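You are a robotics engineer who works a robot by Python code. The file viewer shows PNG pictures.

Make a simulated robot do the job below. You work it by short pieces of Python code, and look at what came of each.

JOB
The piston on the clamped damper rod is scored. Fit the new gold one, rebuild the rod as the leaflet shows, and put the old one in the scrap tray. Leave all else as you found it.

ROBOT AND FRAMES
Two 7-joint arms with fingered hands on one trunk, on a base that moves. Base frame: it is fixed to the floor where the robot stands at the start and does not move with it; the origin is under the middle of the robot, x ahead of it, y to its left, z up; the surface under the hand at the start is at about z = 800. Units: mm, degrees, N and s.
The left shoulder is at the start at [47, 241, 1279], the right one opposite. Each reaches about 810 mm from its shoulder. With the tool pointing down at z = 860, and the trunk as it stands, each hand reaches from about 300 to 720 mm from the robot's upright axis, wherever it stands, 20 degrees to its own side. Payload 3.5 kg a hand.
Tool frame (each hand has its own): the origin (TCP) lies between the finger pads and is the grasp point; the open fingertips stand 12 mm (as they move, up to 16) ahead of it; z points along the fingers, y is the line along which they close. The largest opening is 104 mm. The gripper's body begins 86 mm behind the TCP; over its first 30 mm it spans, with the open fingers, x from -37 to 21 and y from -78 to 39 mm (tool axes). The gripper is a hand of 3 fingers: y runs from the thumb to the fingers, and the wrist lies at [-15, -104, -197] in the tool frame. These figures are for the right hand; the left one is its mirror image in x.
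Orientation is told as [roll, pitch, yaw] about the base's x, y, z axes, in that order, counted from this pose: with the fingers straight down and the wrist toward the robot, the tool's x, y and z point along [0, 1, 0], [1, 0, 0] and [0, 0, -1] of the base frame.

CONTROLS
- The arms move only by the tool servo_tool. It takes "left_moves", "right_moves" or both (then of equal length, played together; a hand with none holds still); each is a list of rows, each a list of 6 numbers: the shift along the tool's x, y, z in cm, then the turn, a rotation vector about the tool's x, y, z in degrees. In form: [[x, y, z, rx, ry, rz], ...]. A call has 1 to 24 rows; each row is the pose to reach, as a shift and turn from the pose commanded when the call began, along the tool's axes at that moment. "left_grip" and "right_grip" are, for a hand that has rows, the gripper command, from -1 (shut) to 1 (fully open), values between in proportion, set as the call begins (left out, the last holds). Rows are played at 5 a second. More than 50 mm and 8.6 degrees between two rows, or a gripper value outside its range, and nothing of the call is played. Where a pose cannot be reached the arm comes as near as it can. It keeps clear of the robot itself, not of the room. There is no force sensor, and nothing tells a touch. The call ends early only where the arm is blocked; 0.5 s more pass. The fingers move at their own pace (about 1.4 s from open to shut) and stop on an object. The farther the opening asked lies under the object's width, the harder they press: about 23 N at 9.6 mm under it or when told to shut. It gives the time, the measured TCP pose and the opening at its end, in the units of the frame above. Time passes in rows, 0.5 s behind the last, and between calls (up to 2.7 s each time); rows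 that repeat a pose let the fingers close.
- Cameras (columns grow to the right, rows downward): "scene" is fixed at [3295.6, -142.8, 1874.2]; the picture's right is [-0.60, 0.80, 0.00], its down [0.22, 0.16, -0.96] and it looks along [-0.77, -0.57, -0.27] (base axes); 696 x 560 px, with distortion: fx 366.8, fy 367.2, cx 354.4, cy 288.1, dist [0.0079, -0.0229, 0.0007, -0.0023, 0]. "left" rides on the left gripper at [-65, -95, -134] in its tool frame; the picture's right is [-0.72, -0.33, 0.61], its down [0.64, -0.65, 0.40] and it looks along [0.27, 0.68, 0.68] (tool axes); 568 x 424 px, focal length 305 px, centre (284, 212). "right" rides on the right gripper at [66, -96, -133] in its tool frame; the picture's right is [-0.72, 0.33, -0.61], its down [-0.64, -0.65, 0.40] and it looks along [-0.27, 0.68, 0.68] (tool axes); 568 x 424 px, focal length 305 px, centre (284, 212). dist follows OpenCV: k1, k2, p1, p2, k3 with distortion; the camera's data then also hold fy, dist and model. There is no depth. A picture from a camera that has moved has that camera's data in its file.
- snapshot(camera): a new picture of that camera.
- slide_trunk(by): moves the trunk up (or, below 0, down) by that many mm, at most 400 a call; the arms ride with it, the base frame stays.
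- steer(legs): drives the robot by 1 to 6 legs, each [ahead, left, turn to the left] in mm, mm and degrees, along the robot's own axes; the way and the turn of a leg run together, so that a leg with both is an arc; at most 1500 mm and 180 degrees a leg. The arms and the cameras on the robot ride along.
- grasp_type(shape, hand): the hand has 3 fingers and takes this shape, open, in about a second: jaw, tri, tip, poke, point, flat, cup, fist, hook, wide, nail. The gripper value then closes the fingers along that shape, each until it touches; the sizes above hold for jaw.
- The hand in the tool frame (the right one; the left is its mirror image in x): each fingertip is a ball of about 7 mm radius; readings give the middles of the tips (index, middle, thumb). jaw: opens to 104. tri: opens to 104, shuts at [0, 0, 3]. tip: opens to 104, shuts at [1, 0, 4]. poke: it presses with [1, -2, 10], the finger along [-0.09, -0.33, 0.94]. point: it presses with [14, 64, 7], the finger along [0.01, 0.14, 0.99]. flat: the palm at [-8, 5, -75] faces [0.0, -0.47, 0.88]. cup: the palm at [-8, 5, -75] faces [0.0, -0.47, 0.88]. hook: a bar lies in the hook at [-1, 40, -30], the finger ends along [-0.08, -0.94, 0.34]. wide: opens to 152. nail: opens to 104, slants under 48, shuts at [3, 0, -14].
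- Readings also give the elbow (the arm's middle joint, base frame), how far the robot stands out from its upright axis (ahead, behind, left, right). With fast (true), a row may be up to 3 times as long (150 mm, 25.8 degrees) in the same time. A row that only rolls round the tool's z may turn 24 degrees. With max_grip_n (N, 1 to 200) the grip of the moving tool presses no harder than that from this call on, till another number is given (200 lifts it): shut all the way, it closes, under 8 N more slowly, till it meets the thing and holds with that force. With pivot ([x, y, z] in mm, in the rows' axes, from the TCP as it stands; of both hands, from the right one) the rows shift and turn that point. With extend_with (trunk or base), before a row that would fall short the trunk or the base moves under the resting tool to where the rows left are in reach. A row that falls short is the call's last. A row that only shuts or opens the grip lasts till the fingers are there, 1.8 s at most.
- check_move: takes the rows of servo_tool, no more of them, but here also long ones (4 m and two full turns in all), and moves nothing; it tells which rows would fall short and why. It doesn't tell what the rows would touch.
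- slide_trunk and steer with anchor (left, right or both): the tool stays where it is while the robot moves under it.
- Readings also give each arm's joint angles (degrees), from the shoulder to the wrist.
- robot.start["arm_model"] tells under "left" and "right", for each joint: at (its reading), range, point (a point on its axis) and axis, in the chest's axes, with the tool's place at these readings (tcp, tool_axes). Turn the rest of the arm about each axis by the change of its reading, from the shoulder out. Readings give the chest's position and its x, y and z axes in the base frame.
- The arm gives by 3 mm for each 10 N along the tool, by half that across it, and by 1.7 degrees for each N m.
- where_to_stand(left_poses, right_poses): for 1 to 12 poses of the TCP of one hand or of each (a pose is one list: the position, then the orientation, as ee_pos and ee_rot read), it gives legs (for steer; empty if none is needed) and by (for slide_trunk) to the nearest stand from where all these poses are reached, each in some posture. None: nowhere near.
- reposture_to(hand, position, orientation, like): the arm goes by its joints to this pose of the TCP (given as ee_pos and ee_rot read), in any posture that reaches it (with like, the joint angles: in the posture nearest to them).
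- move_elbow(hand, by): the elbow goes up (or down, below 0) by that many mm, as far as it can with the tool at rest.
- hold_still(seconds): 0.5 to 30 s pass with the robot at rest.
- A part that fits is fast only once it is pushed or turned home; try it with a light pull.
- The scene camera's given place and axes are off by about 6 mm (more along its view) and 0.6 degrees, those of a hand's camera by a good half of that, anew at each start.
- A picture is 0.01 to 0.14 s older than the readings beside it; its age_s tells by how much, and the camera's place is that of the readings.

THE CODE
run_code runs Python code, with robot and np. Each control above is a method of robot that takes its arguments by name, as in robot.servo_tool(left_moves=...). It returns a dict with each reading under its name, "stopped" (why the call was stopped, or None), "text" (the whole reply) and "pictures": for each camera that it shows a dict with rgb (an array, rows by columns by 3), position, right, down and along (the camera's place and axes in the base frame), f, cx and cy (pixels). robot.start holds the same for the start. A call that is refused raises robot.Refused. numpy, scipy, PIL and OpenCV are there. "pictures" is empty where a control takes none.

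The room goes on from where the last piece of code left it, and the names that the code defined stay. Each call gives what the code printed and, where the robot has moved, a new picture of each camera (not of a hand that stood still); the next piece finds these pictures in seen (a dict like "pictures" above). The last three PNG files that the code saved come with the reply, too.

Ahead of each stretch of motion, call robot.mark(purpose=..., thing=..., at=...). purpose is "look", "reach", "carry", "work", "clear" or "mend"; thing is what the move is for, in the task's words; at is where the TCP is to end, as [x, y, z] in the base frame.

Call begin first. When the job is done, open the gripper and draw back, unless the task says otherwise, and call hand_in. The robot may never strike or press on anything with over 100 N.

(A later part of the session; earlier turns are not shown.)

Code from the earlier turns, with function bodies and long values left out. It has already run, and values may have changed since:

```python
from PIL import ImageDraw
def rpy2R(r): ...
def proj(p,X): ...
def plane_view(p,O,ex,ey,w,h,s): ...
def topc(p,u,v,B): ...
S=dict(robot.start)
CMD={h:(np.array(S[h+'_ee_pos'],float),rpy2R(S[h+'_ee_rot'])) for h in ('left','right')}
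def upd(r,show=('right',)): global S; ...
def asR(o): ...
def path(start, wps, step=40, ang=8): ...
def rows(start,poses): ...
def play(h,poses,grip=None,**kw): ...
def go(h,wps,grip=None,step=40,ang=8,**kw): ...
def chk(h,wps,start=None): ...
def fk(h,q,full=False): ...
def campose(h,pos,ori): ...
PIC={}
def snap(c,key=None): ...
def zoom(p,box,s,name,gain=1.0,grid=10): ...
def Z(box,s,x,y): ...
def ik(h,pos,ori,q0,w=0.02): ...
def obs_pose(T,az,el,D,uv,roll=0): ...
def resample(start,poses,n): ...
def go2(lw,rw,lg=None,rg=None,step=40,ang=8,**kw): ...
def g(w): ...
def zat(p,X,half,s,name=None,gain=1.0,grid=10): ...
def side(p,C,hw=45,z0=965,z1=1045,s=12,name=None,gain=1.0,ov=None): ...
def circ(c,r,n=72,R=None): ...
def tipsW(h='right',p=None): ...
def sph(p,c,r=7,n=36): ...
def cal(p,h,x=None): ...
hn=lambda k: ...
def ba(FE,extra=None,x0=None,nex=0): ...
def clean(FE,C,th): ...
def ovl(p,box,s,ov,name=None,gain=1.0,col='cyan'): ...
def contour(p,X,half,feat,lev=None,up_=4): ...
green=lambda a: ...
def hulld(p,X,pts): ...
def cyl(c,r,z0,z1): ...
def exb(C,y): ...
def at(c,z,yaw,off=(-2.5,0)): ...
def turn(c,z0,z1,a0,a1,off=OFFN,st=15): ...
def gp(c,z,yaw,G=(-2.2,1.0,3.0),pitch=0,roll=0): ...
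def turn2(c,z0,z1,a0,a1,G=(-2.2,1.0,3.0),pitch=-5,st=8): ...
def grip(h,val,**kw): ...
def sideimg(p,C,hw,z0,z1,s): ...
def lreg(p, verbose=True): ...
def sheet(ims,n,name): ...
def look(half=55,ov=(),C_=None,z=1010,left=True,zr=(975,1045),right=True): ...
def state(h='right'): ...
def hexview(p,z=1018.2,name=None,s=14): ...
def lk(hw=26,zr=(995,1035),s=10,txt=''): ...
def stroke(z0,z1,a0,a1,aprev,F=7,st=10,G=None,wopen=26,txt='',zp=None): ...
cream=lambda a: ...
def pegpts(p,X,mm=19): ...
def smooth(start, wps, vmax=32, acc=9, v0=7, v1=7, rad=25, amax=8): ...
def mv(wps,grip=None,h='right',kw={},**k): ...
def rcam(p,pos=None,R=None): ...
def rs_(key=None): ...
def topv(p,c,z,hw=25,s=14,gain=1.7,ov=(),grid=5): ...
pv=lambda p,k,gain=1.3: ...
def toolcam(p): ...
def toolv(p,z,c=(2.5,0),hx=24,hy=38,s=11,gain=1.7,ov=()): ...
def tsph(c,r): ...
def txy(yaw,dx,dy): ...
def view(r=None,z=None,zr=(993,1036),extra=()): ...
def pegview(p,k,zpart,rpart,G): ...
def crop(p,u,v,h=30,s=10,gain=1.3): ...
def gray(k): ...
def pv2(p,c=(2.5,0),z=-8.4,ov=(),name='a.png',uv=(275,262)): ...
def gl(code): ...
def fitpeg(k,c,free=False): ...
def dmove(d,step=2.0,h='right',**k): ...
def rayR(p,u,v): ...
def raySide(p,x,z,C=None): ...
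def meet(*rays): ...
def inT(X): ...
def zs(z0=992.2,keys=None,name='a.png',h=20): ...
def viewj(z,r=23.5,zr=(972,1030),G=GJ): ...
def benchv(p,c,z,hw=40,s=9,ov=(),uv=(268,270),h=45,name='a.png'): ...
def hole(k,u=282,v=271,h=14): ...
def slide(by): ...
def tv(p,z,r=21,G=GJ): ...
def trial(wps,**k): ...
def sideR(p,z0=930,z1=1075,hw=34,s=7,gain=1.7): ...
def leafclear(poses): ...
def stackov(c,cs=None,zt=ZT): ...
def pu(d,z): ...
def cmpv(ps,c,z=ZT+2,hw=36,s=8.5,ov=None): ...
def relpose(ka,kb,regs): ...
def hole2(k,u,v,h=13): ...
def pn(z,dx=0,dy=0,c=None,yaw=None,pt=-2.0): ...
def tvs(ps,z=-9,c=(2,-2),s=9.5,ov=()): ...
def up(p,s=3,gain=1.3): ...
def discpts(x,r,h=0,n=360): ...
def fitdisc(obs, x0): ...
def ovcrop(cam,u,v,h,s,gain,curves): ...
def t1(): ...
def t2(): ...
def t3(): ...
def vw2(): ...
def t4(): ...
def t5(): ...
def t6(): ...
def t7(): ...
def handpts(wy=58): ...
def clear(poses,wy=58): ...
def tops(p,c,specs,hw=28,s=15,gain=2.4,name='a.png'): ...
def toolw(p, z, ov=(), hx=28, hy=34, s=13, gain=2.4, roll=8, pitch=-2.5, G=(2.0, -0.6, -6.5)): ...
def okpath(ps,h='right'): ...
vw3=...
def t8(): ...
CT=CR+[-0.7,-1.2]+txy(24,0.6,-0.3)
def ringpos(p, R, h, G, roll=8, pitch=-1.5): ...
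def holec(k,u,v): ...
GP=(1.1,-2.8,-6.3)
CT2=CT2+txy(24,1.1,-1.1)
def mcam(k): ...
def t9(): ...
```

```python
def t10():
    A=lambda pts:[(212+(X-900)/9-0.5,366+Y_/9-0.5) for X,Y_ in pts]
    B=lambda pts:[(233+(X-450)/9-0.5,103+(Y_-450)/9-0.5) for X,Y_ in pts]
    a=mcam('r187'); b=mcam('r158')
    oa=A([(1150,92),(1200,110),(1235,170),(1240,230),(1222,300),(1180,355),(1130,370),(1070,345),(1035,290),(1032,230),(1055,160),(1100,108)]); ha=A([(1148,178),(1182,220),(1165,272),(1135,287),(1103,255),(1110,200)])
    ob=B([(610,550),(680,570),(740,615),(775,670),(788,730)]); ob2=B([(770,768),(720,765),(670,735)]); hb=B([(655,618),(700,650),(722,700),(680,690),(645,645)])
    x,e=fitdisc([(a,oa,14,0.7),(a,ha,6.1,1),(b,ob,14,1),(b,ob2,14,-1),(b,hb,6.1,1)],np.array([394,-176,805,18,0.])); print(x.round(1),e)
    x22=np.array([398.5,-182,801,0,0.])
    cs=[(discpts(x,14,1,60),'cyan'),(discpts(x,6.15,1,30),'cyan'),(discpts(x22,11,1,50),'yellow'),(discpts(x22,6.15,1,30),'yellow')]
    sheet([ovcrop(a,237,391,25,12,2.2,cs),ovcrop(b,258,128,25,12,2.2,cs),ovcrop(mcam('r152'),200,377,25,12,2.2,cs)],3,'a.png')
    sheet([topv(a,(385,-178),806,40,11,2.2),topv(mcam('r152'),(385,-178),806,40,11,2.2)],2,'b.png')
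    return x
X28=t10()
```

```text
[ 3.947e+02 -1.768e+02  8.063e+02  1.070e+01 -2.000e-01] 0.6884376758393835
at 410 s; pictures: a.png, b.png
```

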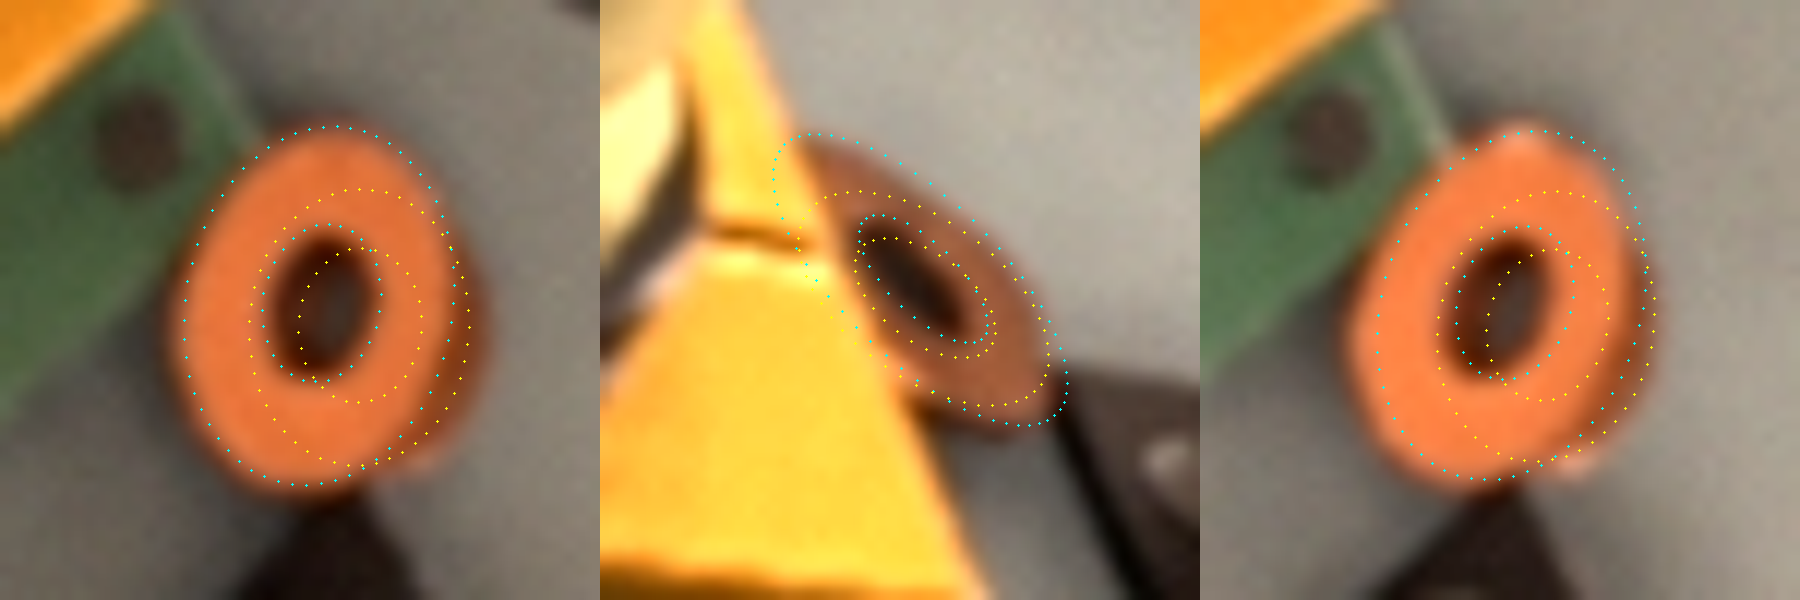

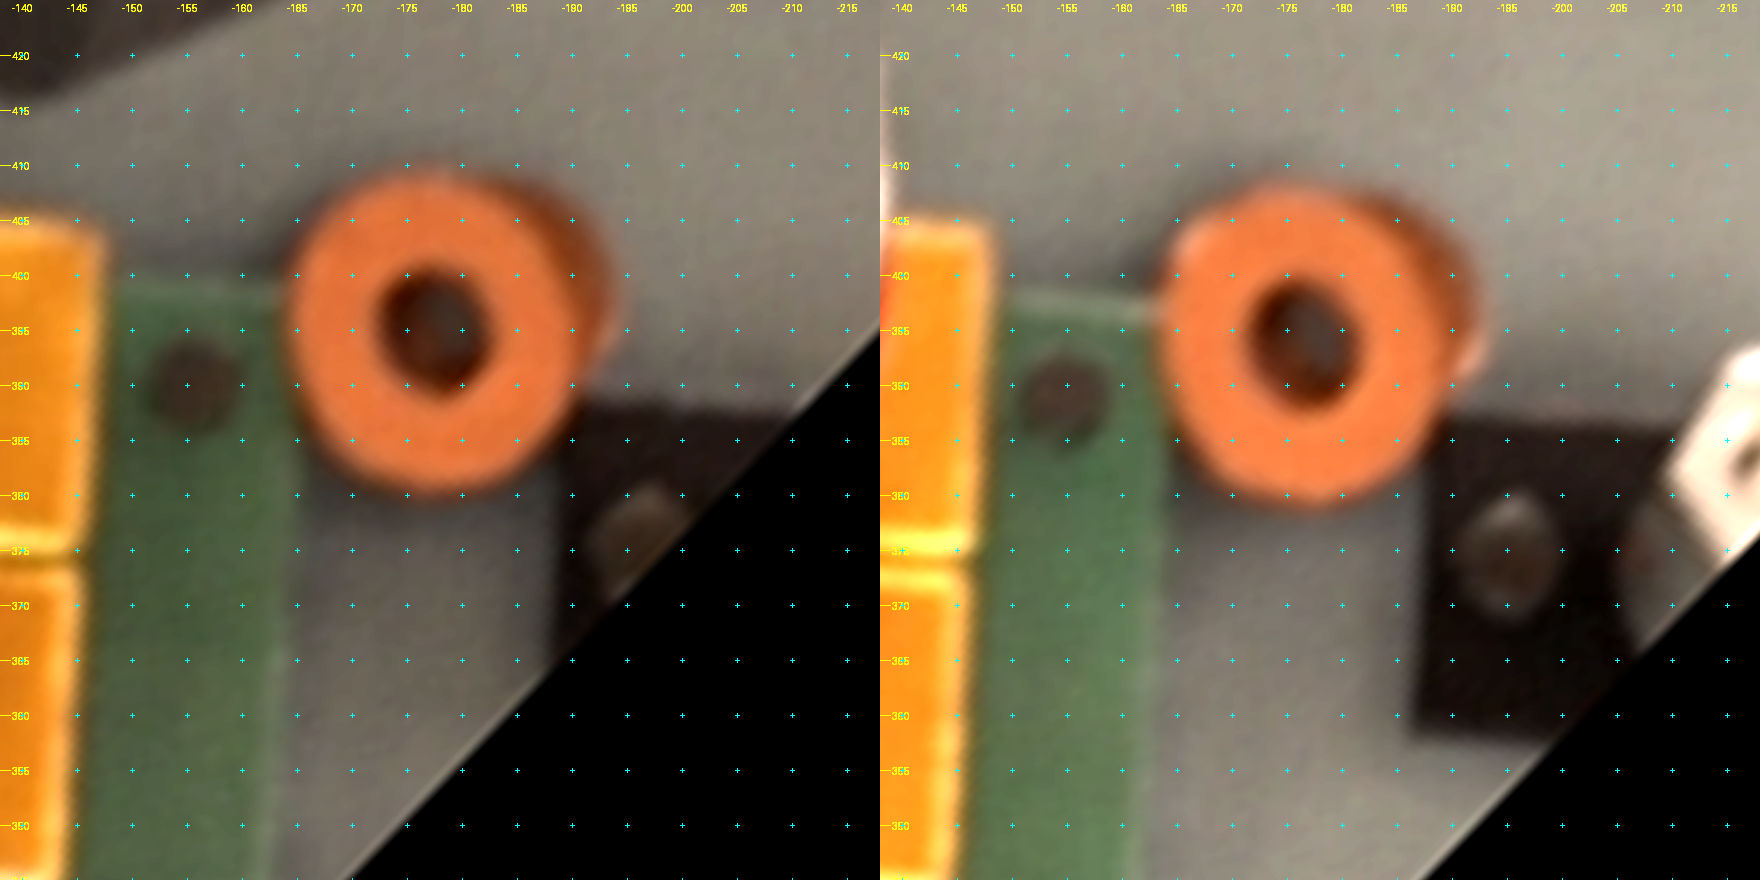

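```python
C28=np.array([394.7,-176.6]); G28=(1.6,-2.2,-6.4)
robot.mark(purpose='mend',thing='copper shim 28 that fell by the vise',at=[396,-175,805])
wps=[gp(CT2,1046,24,GP,-2.2,9),gp((380,-170),1040,14,G28,-2.2,12),gp((392,-185),950,2,G28,-2.2,16),gp(C28+[0,-2],850,-4,G28,-2.2,18),gp(C28,814,-4,G28,-2.2,18)]
ps=smooth(CMD['right'],wps,vmax=38,acc=10,v0=8,v1=5,rad=22); print(np.round([q[0] for q in ps]),leafclear(ps))
if okpath(ps) and clear(ps[2:],52)['rod']>3:
    play('right',ps)
    p=rs_(); sheet([toolw(p,-8.0,[((0,0),14),((0,0),6.15)],G=G28,pitch=-2.2,roll=8),topv(p,(392,-178),806,34,13,2.2)],2,'a.png')
```

```text
[[ 369.  -98. 1028.]
 [ 372. -111. 1039.]
 [ 378. -143. 1036.]
 [ 385. -172. 1017.]
 [ 390. -179.  980.]
 [ 394. -183.  942.]
 [ 396. -182.  905.]
 [ 397. -180.  867.]
 [ 397. -178.  837.]
 [ 397. -177.  817.]
 [ 397. -176.  808.]] {'cam': 216, 'wrist': 223, 'kn': 23, 'body': 70}
rows 11 max dq 8 ik err 0.0 [  3.  26. -36.  82.   5. -28.  53.] every row is in reach | right fingertips at the last pose, as  {'rod': 26, 'jaws': 27, 'plate': 10, 'stripA': 10, 'stripB': 47, 'nut': 16, 'B1': 44}
right t 412.9 stop None pos [395.7, -180.5, 807.6] rot [17.7, -2.2, -4.0] w 33.9 q [3.0, 26.9, -36.8, 81.9, 4.9, -27.6, 53.4]
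   err [-1.5 -4.2  0.1] [-0.3  0.  -0. ]
pic r188
at 413 s; pictures: scene, right, a.png
```

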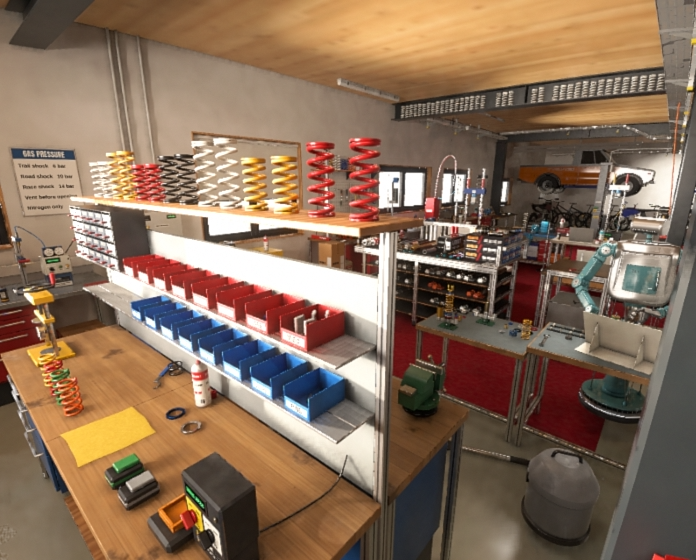

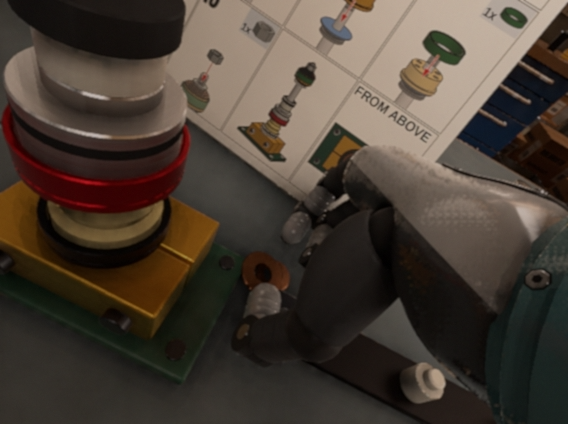

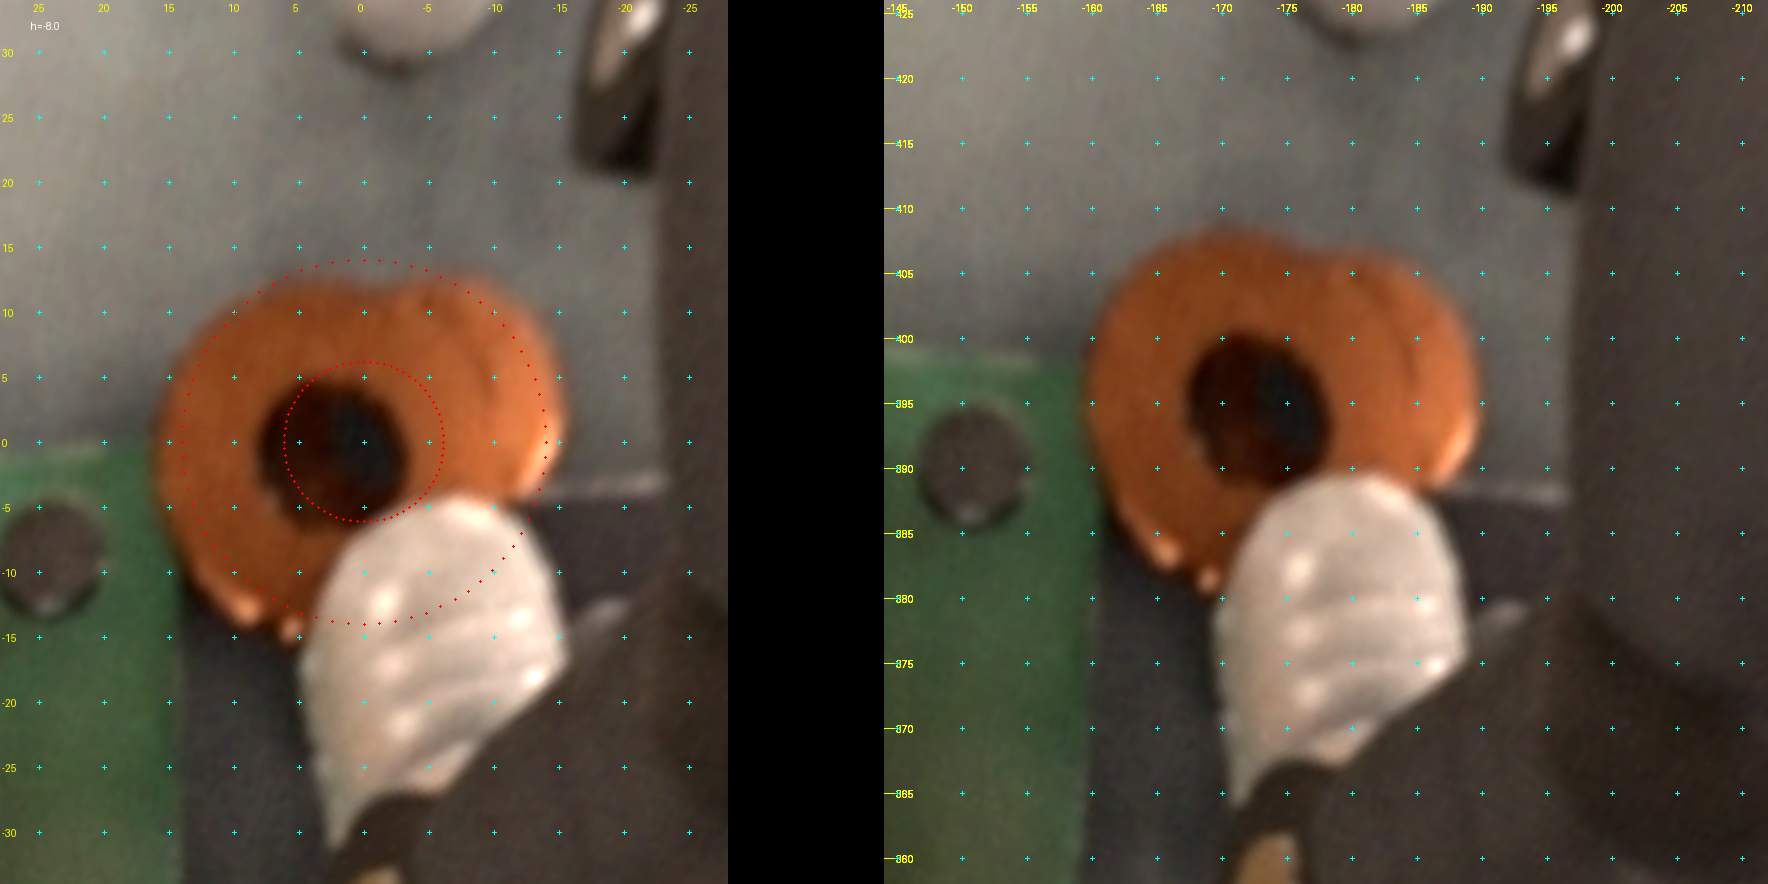

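```python
def t11():
    p=rcam(PIC['r188'])
    # edge points picked in the z=806 top view
    def uv(pts):
        return [tuple(proj(p,np.array([426-Y_/13,-144-(X-884)/13,806.]))[0]) for X,Y_ in pts]
    o=uv([(1083,400),(1095,325),(1135,265),(1190,235),(1245,228),(1300,245),(1360,285),(1400,340),(1416,385)]); ob=uv([(1092,480),(1120,535),(1160,575),(1205,597)])
    h=uv([(1186,395),(1205,350),(1245,332),(1295,355),(1325,410),(1328,450),(1240,487),(1200,450)])
    for z0,t0 in ((805,10),(806,20)):
        x,e=fitdisc([(p,o,13.9,1),(p,ob,13.9,-0.6),(p,h,6.1,1)],np.array([394,-173,z0,t0,0.])); print(x.round(1),round(e,2))
    cs=[(discpts(x,14,1,60),'cyan'),(discpts(x,6.15,1,30),'cyan')]
    sheet([ovcrop(p,268,272,35,13,2.4,cs)],1,'a.png')
t11()
```

```text
[ 393.9 -172.5  805.2   13.1   -1.5] 0.28
[ 394.5 -172.6  804.4   12.9   -2. ] 0.29
at 413 s; pictures: a.png
```

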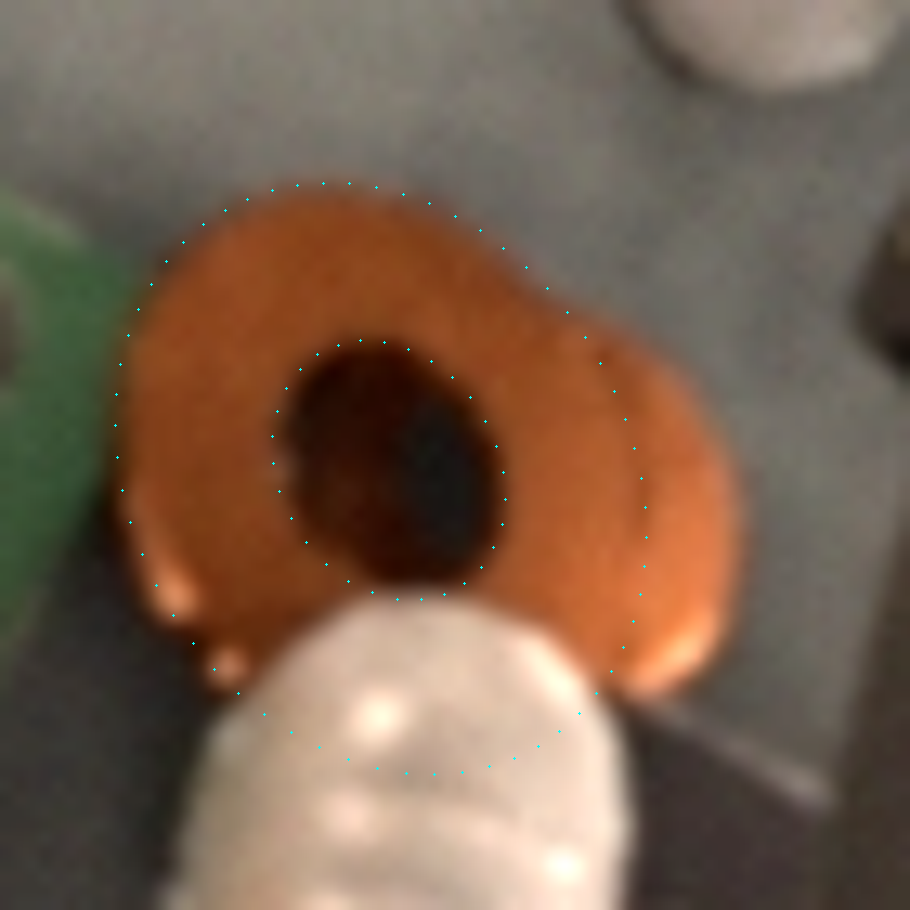

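```python
C28=np.array([394.2,-173.6])
go('right',[(*gp(C28,810,-4,G28,-2.2,20),3,4),(*gp(C28,806.5,-4,G28,-2.2,20),2,4)])
p=rs_(); sheet([toolw(p,-0.8,[((0,0),14),((0,0),6.15)],G=G28,pitch=-2.2,roll=7),topv(p,(392,-178),806,34,13,2.2)],2,'a.png')
```

```text
right t 414.1 stop None pos [396.6, -176.0, 800.6] rot [19.9, -2.2, -4.0] w 33.9 q [3.5, 26.4, -37.6, 79.0, 6.8, -24.1, 53.3]
   err [-0.1 -2.9  0.6] [-0.1  0.  -0. ]
pic r189
at 414 s; pictures: scene, right, a.png
```

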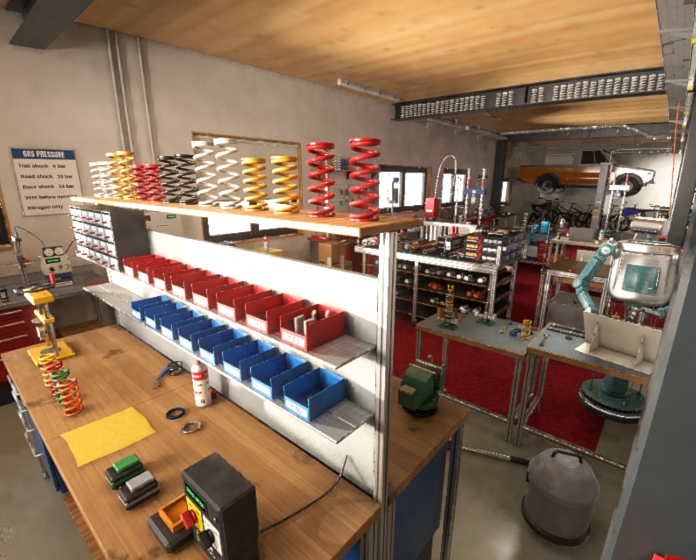

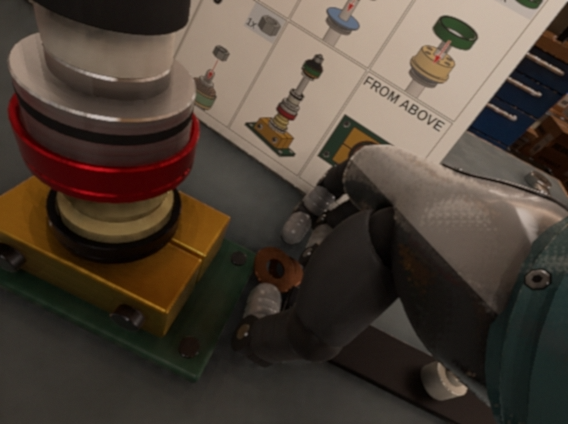

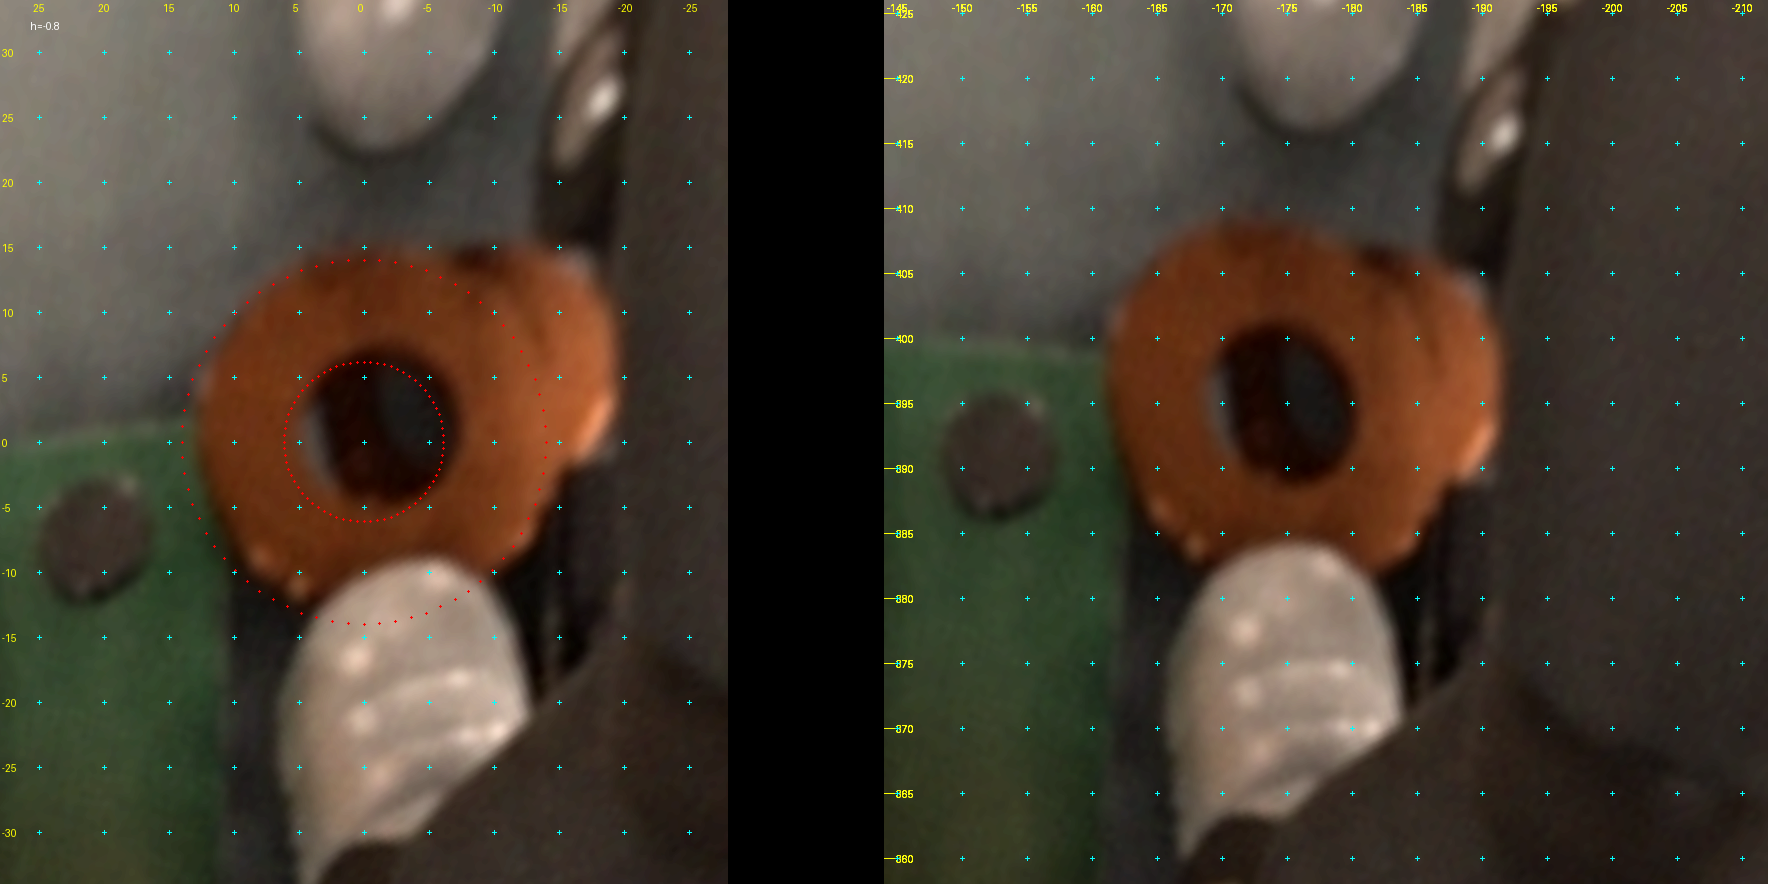

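```python
C28=C28+txy(-4,-0.7,0.8)
go('right',[(*gp(C28,803.2,-4,G28,-2.2,20),1.8,4)])
p0=rs_()
grip('right',g(16),max_grip_n=5)
p=rs_(); sheet([toolw(q,2.3,[((0,0),14),((0,0),6.15)],G=G28,pitch=-2.2,roll=7) for q in (p0,p)],2,'a.png')
```

```text
right t 414.9 stop None pos [396.2, -176.4, 796.0] rot [19.9, -2.2, -4.0] w 33.9 q [3.9, 26.0, -37.8, 77.6, 6.8, -23.1, 53.1]
   err [-1.2 -2.6 -0.7] [-0.1  0.  -0. ]
pic r190
right t 416.2 stop None pos [395.8, -176.2, 796.5] rot [19.9, -2.2, -4.0] w 22.6 q [3.9, 26.1, -37.7, 77.8, 6.8, -23.3, 53.1]
   tips [[2.1, 17.8, -14.5], [-8.8, -3.9, -51.5], [1.8, -20.0, -15.7]] [[412.8, -180.4, 811.5], [388.4, -201.5, 841.7], [375.0, -178.4, 811.1]]
pic r191
at 416 s; pictures: scene, right, a.png
```

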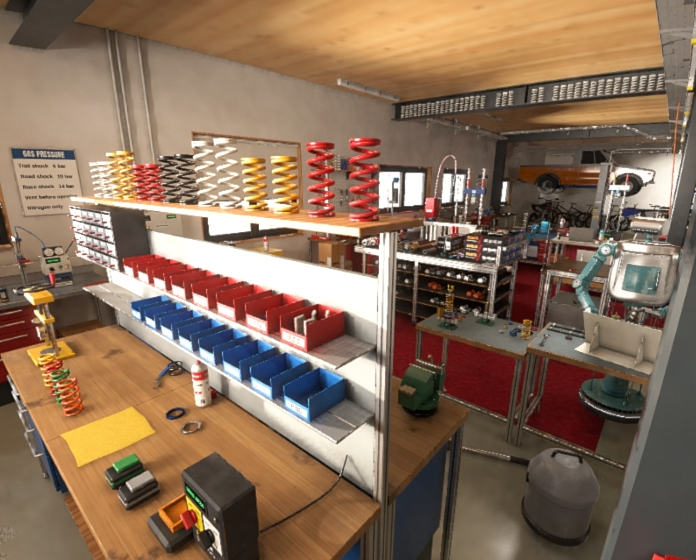

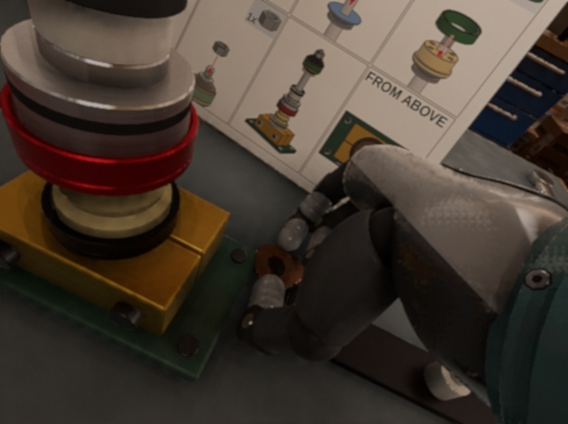

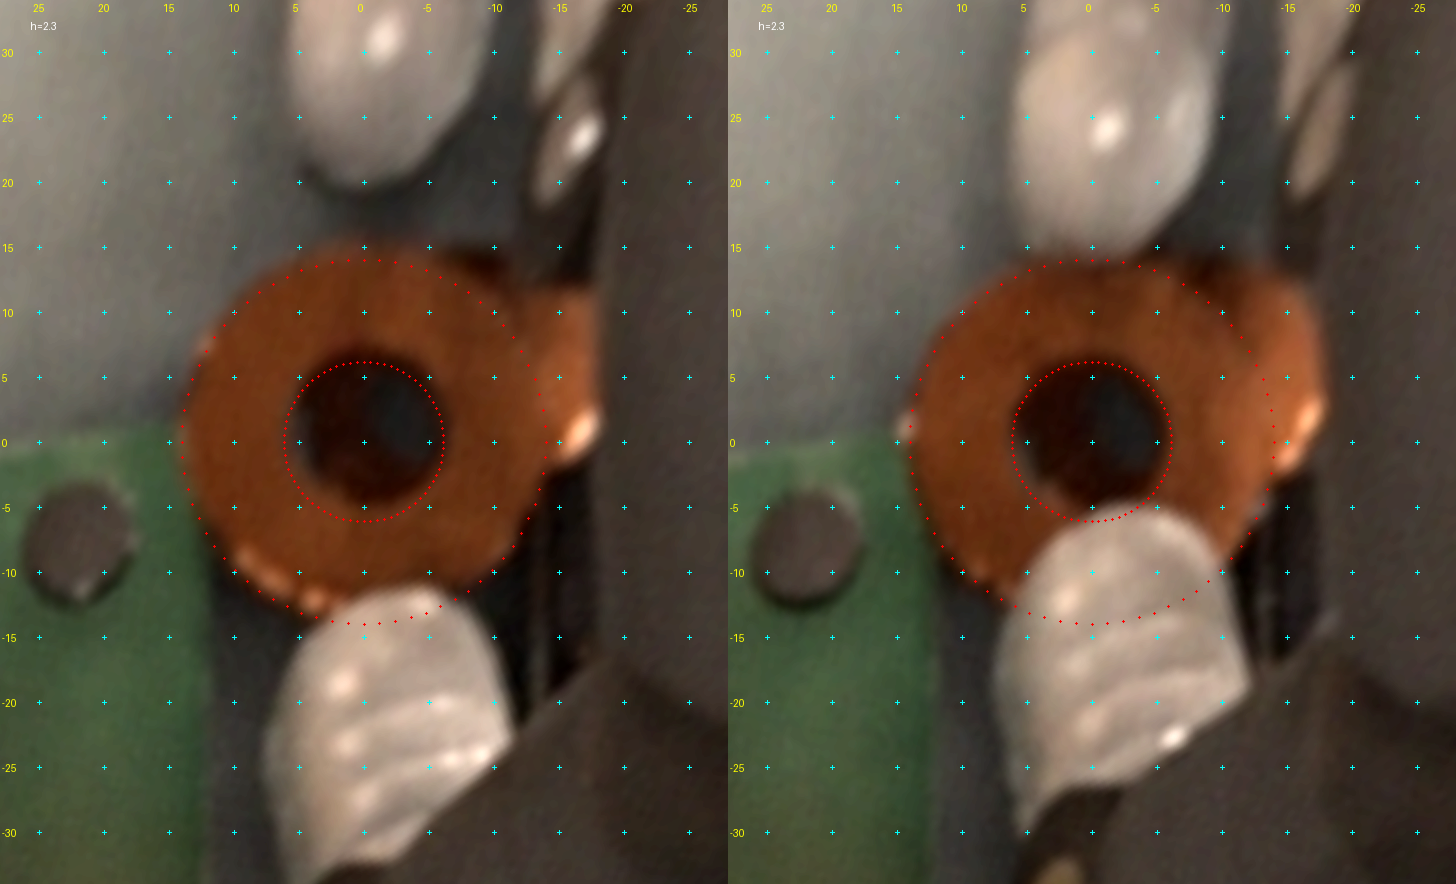

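```python
robot.mark(purpose='carry',thing='copper shim 28',at=[368,-101,1024])
go('right',[(*gp(C28,811,-4,G28,-2.2,19),4,4),(*gp(C28+[0,-3],836,-2,G28,-2.2,8),9,4)])
p=rs_(); sheet([toolw(p,2.0,[((0,0),14),((0,0),6.15)],G=G28,pitch=-2.2,roll=8),topv(p,(392,-178),802,34,13,2.2)],2,'a.png'); print(S['right_fingertips'])
```

```text
right t 417.8 stop None pos [396.1, -180.6, 827.5] rot [7.7, -2.2, -1.9] w 21.2 q [2.5, 25.3, -36.3, 89.5, -3.2, -41.4, 51.2]
   err [-1.3 -2.5 -2. ] [-0.3  0.   0.1]
pic r192
[[2.5, 18.3, -12.8], [-9.0, -4.1, -58.0], [2.3, -18.9, -14.8]]
at 418 s; pictures: scene, right, a.png
```

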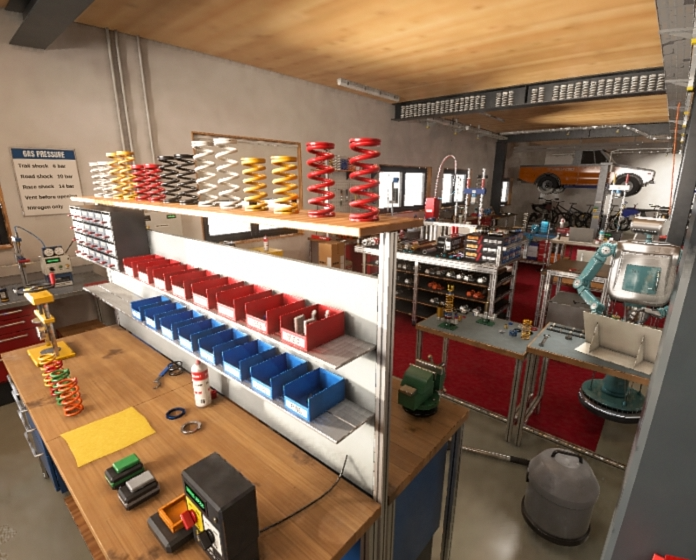

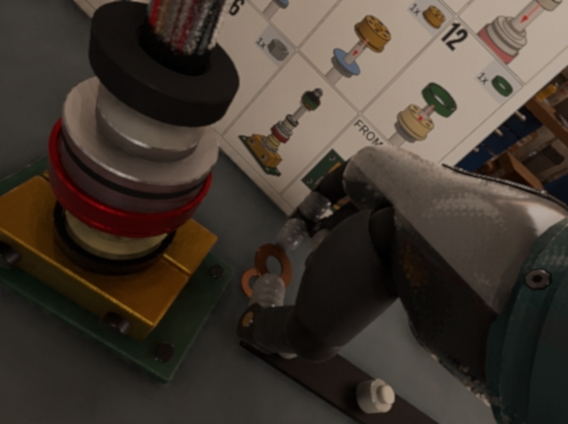

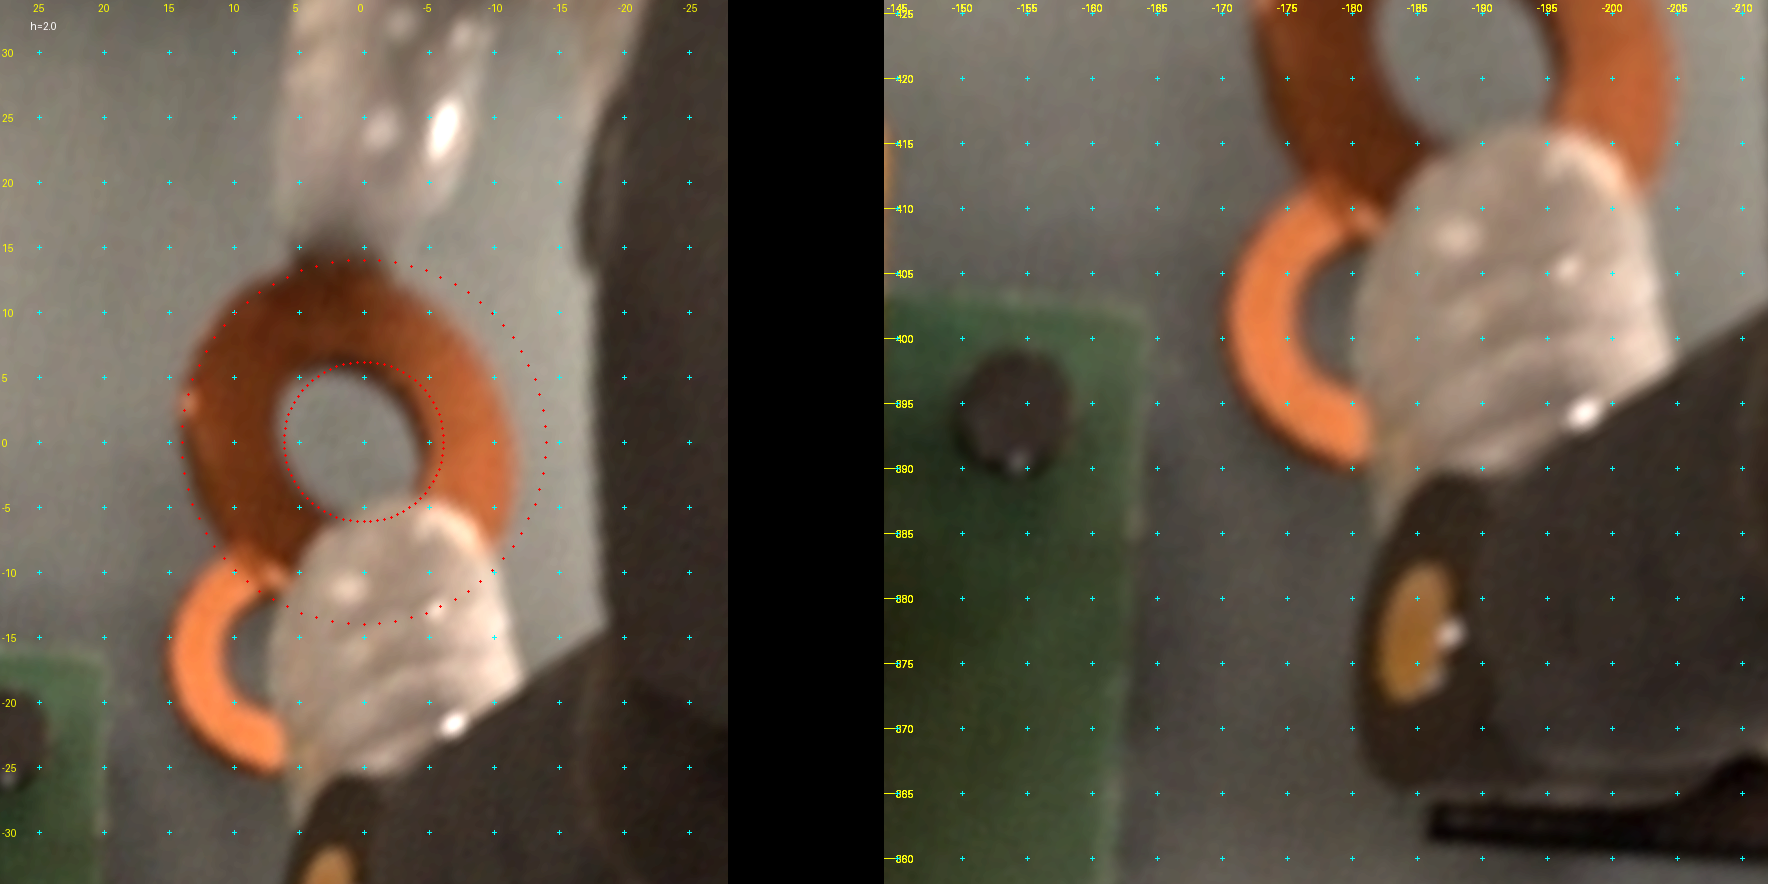

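```python
def lvlcam(p,G,roll=8,pitch=-2.5): return rcam(p,np.zeros(3)-rpy2R([roll,pitch,0])@np.array(G),rpy2R([roll,pitch,0]))
def fitw(p,G,roll,pitch,h,outer,hole,R,x0=0,hx=28,hy=34,s=13,low=()):
    q=lvlcam(p,G,roll,pitch)
    uv=lambda pts:[tuple(proj(q,np.array([hy-Y_/s,hx-(X-x0)/s,h]))[0]) for X,Y_ in pts]
    obs=[(q,uv(outer),R-0.1,1),(q,uv(hole),6.1,1)]+([(q,uv(low),R-0.1,-0.6)] if len(low) else [])
    x,e=fitdisc(obs,np.array([0,0,h-1,5,0.])); print('x %.1f y %.1f h %.1f  tilt(+x up) %.1f  tilt(index down) %.1f  rms %.2f'%(x[1],x[0],x[2],x[3],x[4],e)); return x
fitw(PIC['r192'],G28,8,-2.2,2.0,[(181,410),(195,345),(240,290),(290,268),(400,280),(460,330),(500,400),(517,470),(505,535)],[(273,420),(285,375),(325,357),(385,378),(425,440),(428,485),(300,495)],14,low=[(190,490),(225,550)])
fitw(PIC['r191'],G28,7,-2.2,2.3,[(905,430),(915,360),(960,295),(1020,262),(1160,270),(1240,335),(1255,510)],[(1012,440),(1030,385),(1090,358),(1150,385),(1172,440),(1150,495),(1040,495)],14,x0=728,low=[(920,510),(965,580),(1010,608)])
```

```text
x 1.6 y -1.1 h 2.8  tilt(+x up) 11.5  tilt(index down) 4.0  rms 0.59
x 1.6 y -2.7 h 5.6  tilt(+x up) 3.9  tilt(index down) 2.0  rms 0.36
at 418 s; pictures: none, as the robot has not moved
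```

```python
G28=(2.8,-2.3,-7.5)
wps=[gp((392,-182),900,6,G28,-2.5,-2)]
ps=smooth(CMD['right'],wps,vmax=30,acc=10,v0=10,v1=10,rad=22)
if okpath(ps):
    play('right',ps)
    p=rs_(); sheet([toolw(q,2.0,[((0,0),14),((0,0),6.15)],G=(1.6,-2.2,-6.4),pitch=-2.2,roll=-3) for q in (PIC['r192'],p)],2,'a.png'); print(S['right_fingertips'])
```

```text
rows 4 max dq 5 ik err 0.0 [  5.  31. -39. 105.  -2. -57.  43.] every row is in reach | right fingertips at the last pose, as  {'rod': 18, 'jaws': 31, 'plate': 42, 'stripA': 41, 'stripB': 70, 'nut': 27, 'B1': 64}
right t 419.0 stop None pos [391.8, -185.3, 892.4] rot [-1.9, -2.4, 6.0] w 21.3 q [4.9, 31.1, -39.9, 105.2, -2.2, -57.6, 44.2]
   err [-3.1 -0.5 -0.3] [0.1 0.1 0. ]
pic r193
[[2.5, 18.3, -12.8], [-9.0, -4.1, -58.0], [2.3, -18.9, -14.8]]
at 419 s; pictures: scene, right, a.png
```

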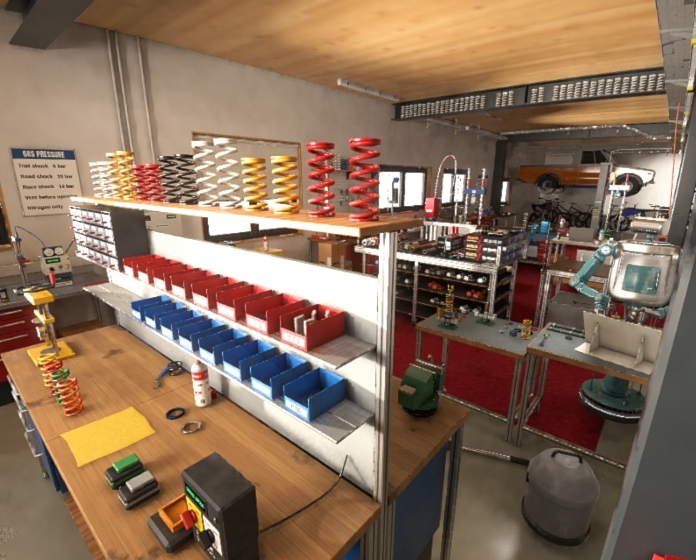

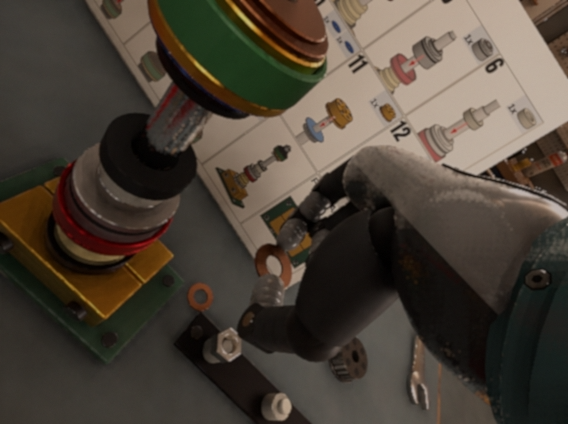

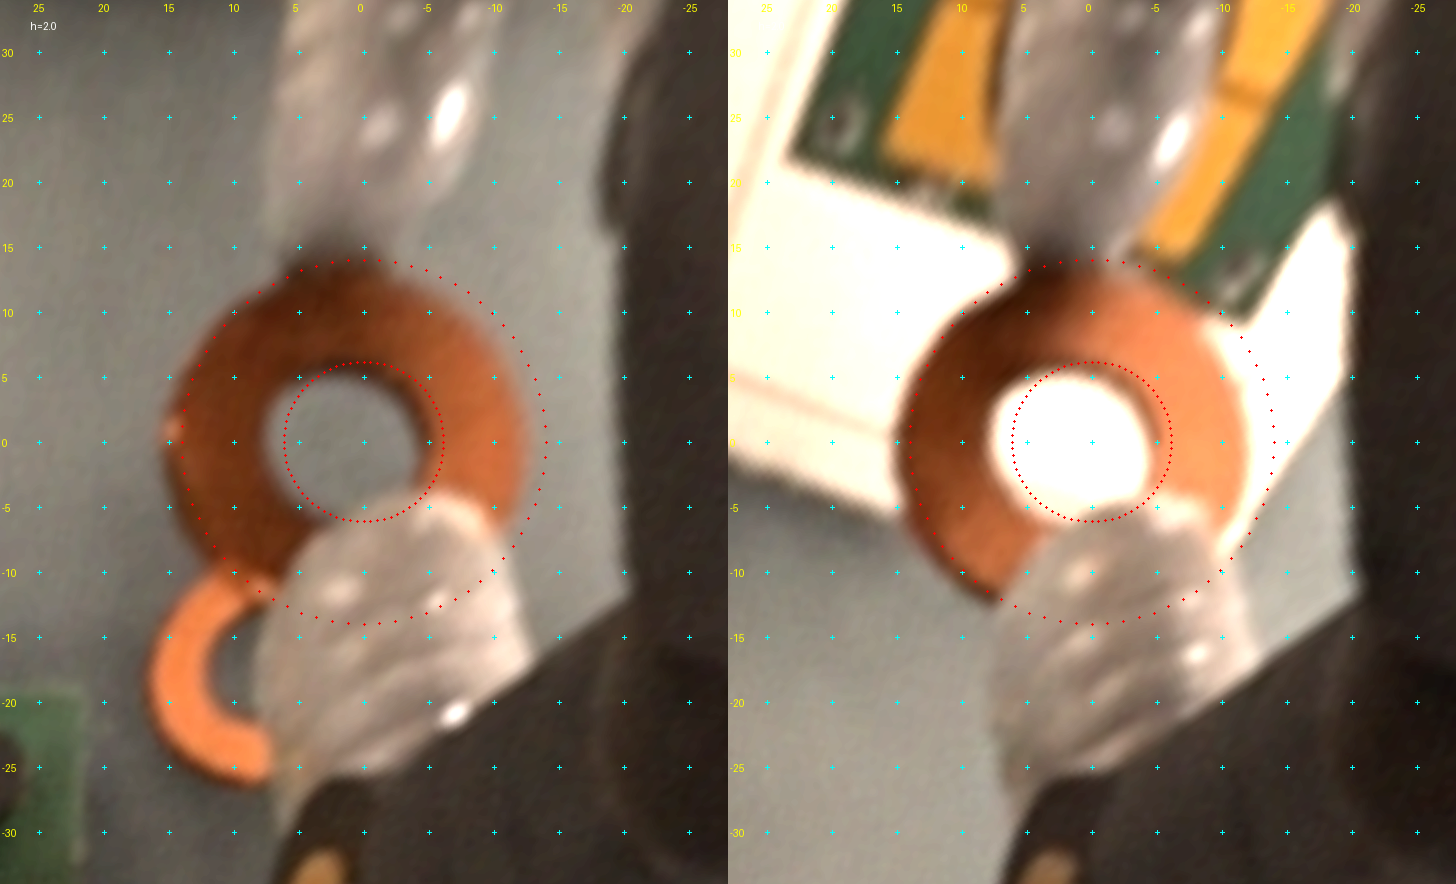

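```python
G28=(3.0,-2.5,-7.3)
CT3=CT+txy(24,0.8,1.0)
wps=[gp((388,-182),1000,16,G28,-2.5,-2),gp((380,-160),1045,22,G28,-2.5,-3),gp(CT3+[0.5,-3],1042,24,G28,-2.5,-3),gp(CT3,1031,24,G28,-2.5,-3)]
ps=smooth(CMD['right'],wps,vmax=34,acc=8,v0=10,v1=3,rad=20); print(np.round([q[0] for q in ps]))
if okpath(ps) and clear(ps,50)['rod']>5:
    play('right',ps)
    pr,pl=vw3()
```

```text
[[ 395. -185.  905.]
 [ 394. -185.  924.]
 [ 393. -185.  950.]
 [ 392. -184.  981.]
 [ 389. -176. 1010.]
 [ 383. -158. 1034.]
 [ 377. -133. 1036.]
 [ 373. -114. 1035.]
 [ 370. -104. 1030.]
 [ 370. -102. 1024.]]
rows 10 max dq 5 ik err 0.0 [ 18.  31. -47. 128.  11. -80.  33.] every row is in reach | right fingertips at the last pose, as  {'rod': 27, 'jaws': 80, 'plate': 106, 'stripA': 104, 'stripB': 121, 'nut': 82, 'B1': 107}
right t 421.4 stop None pos [369.4, -102.0, 1023.2] rot [-3.1, -2.4, 23.8] w 20.6 q [17.2, 31.1, -47.0, 127.6, 10.3, -79.9, 33.1]
   err [-0.8  0.4 -0.8] [-0.1  0.1 -0.2]
pic r194
   w 20.6
at 421 s; pictures: scene, right, w0.png
```

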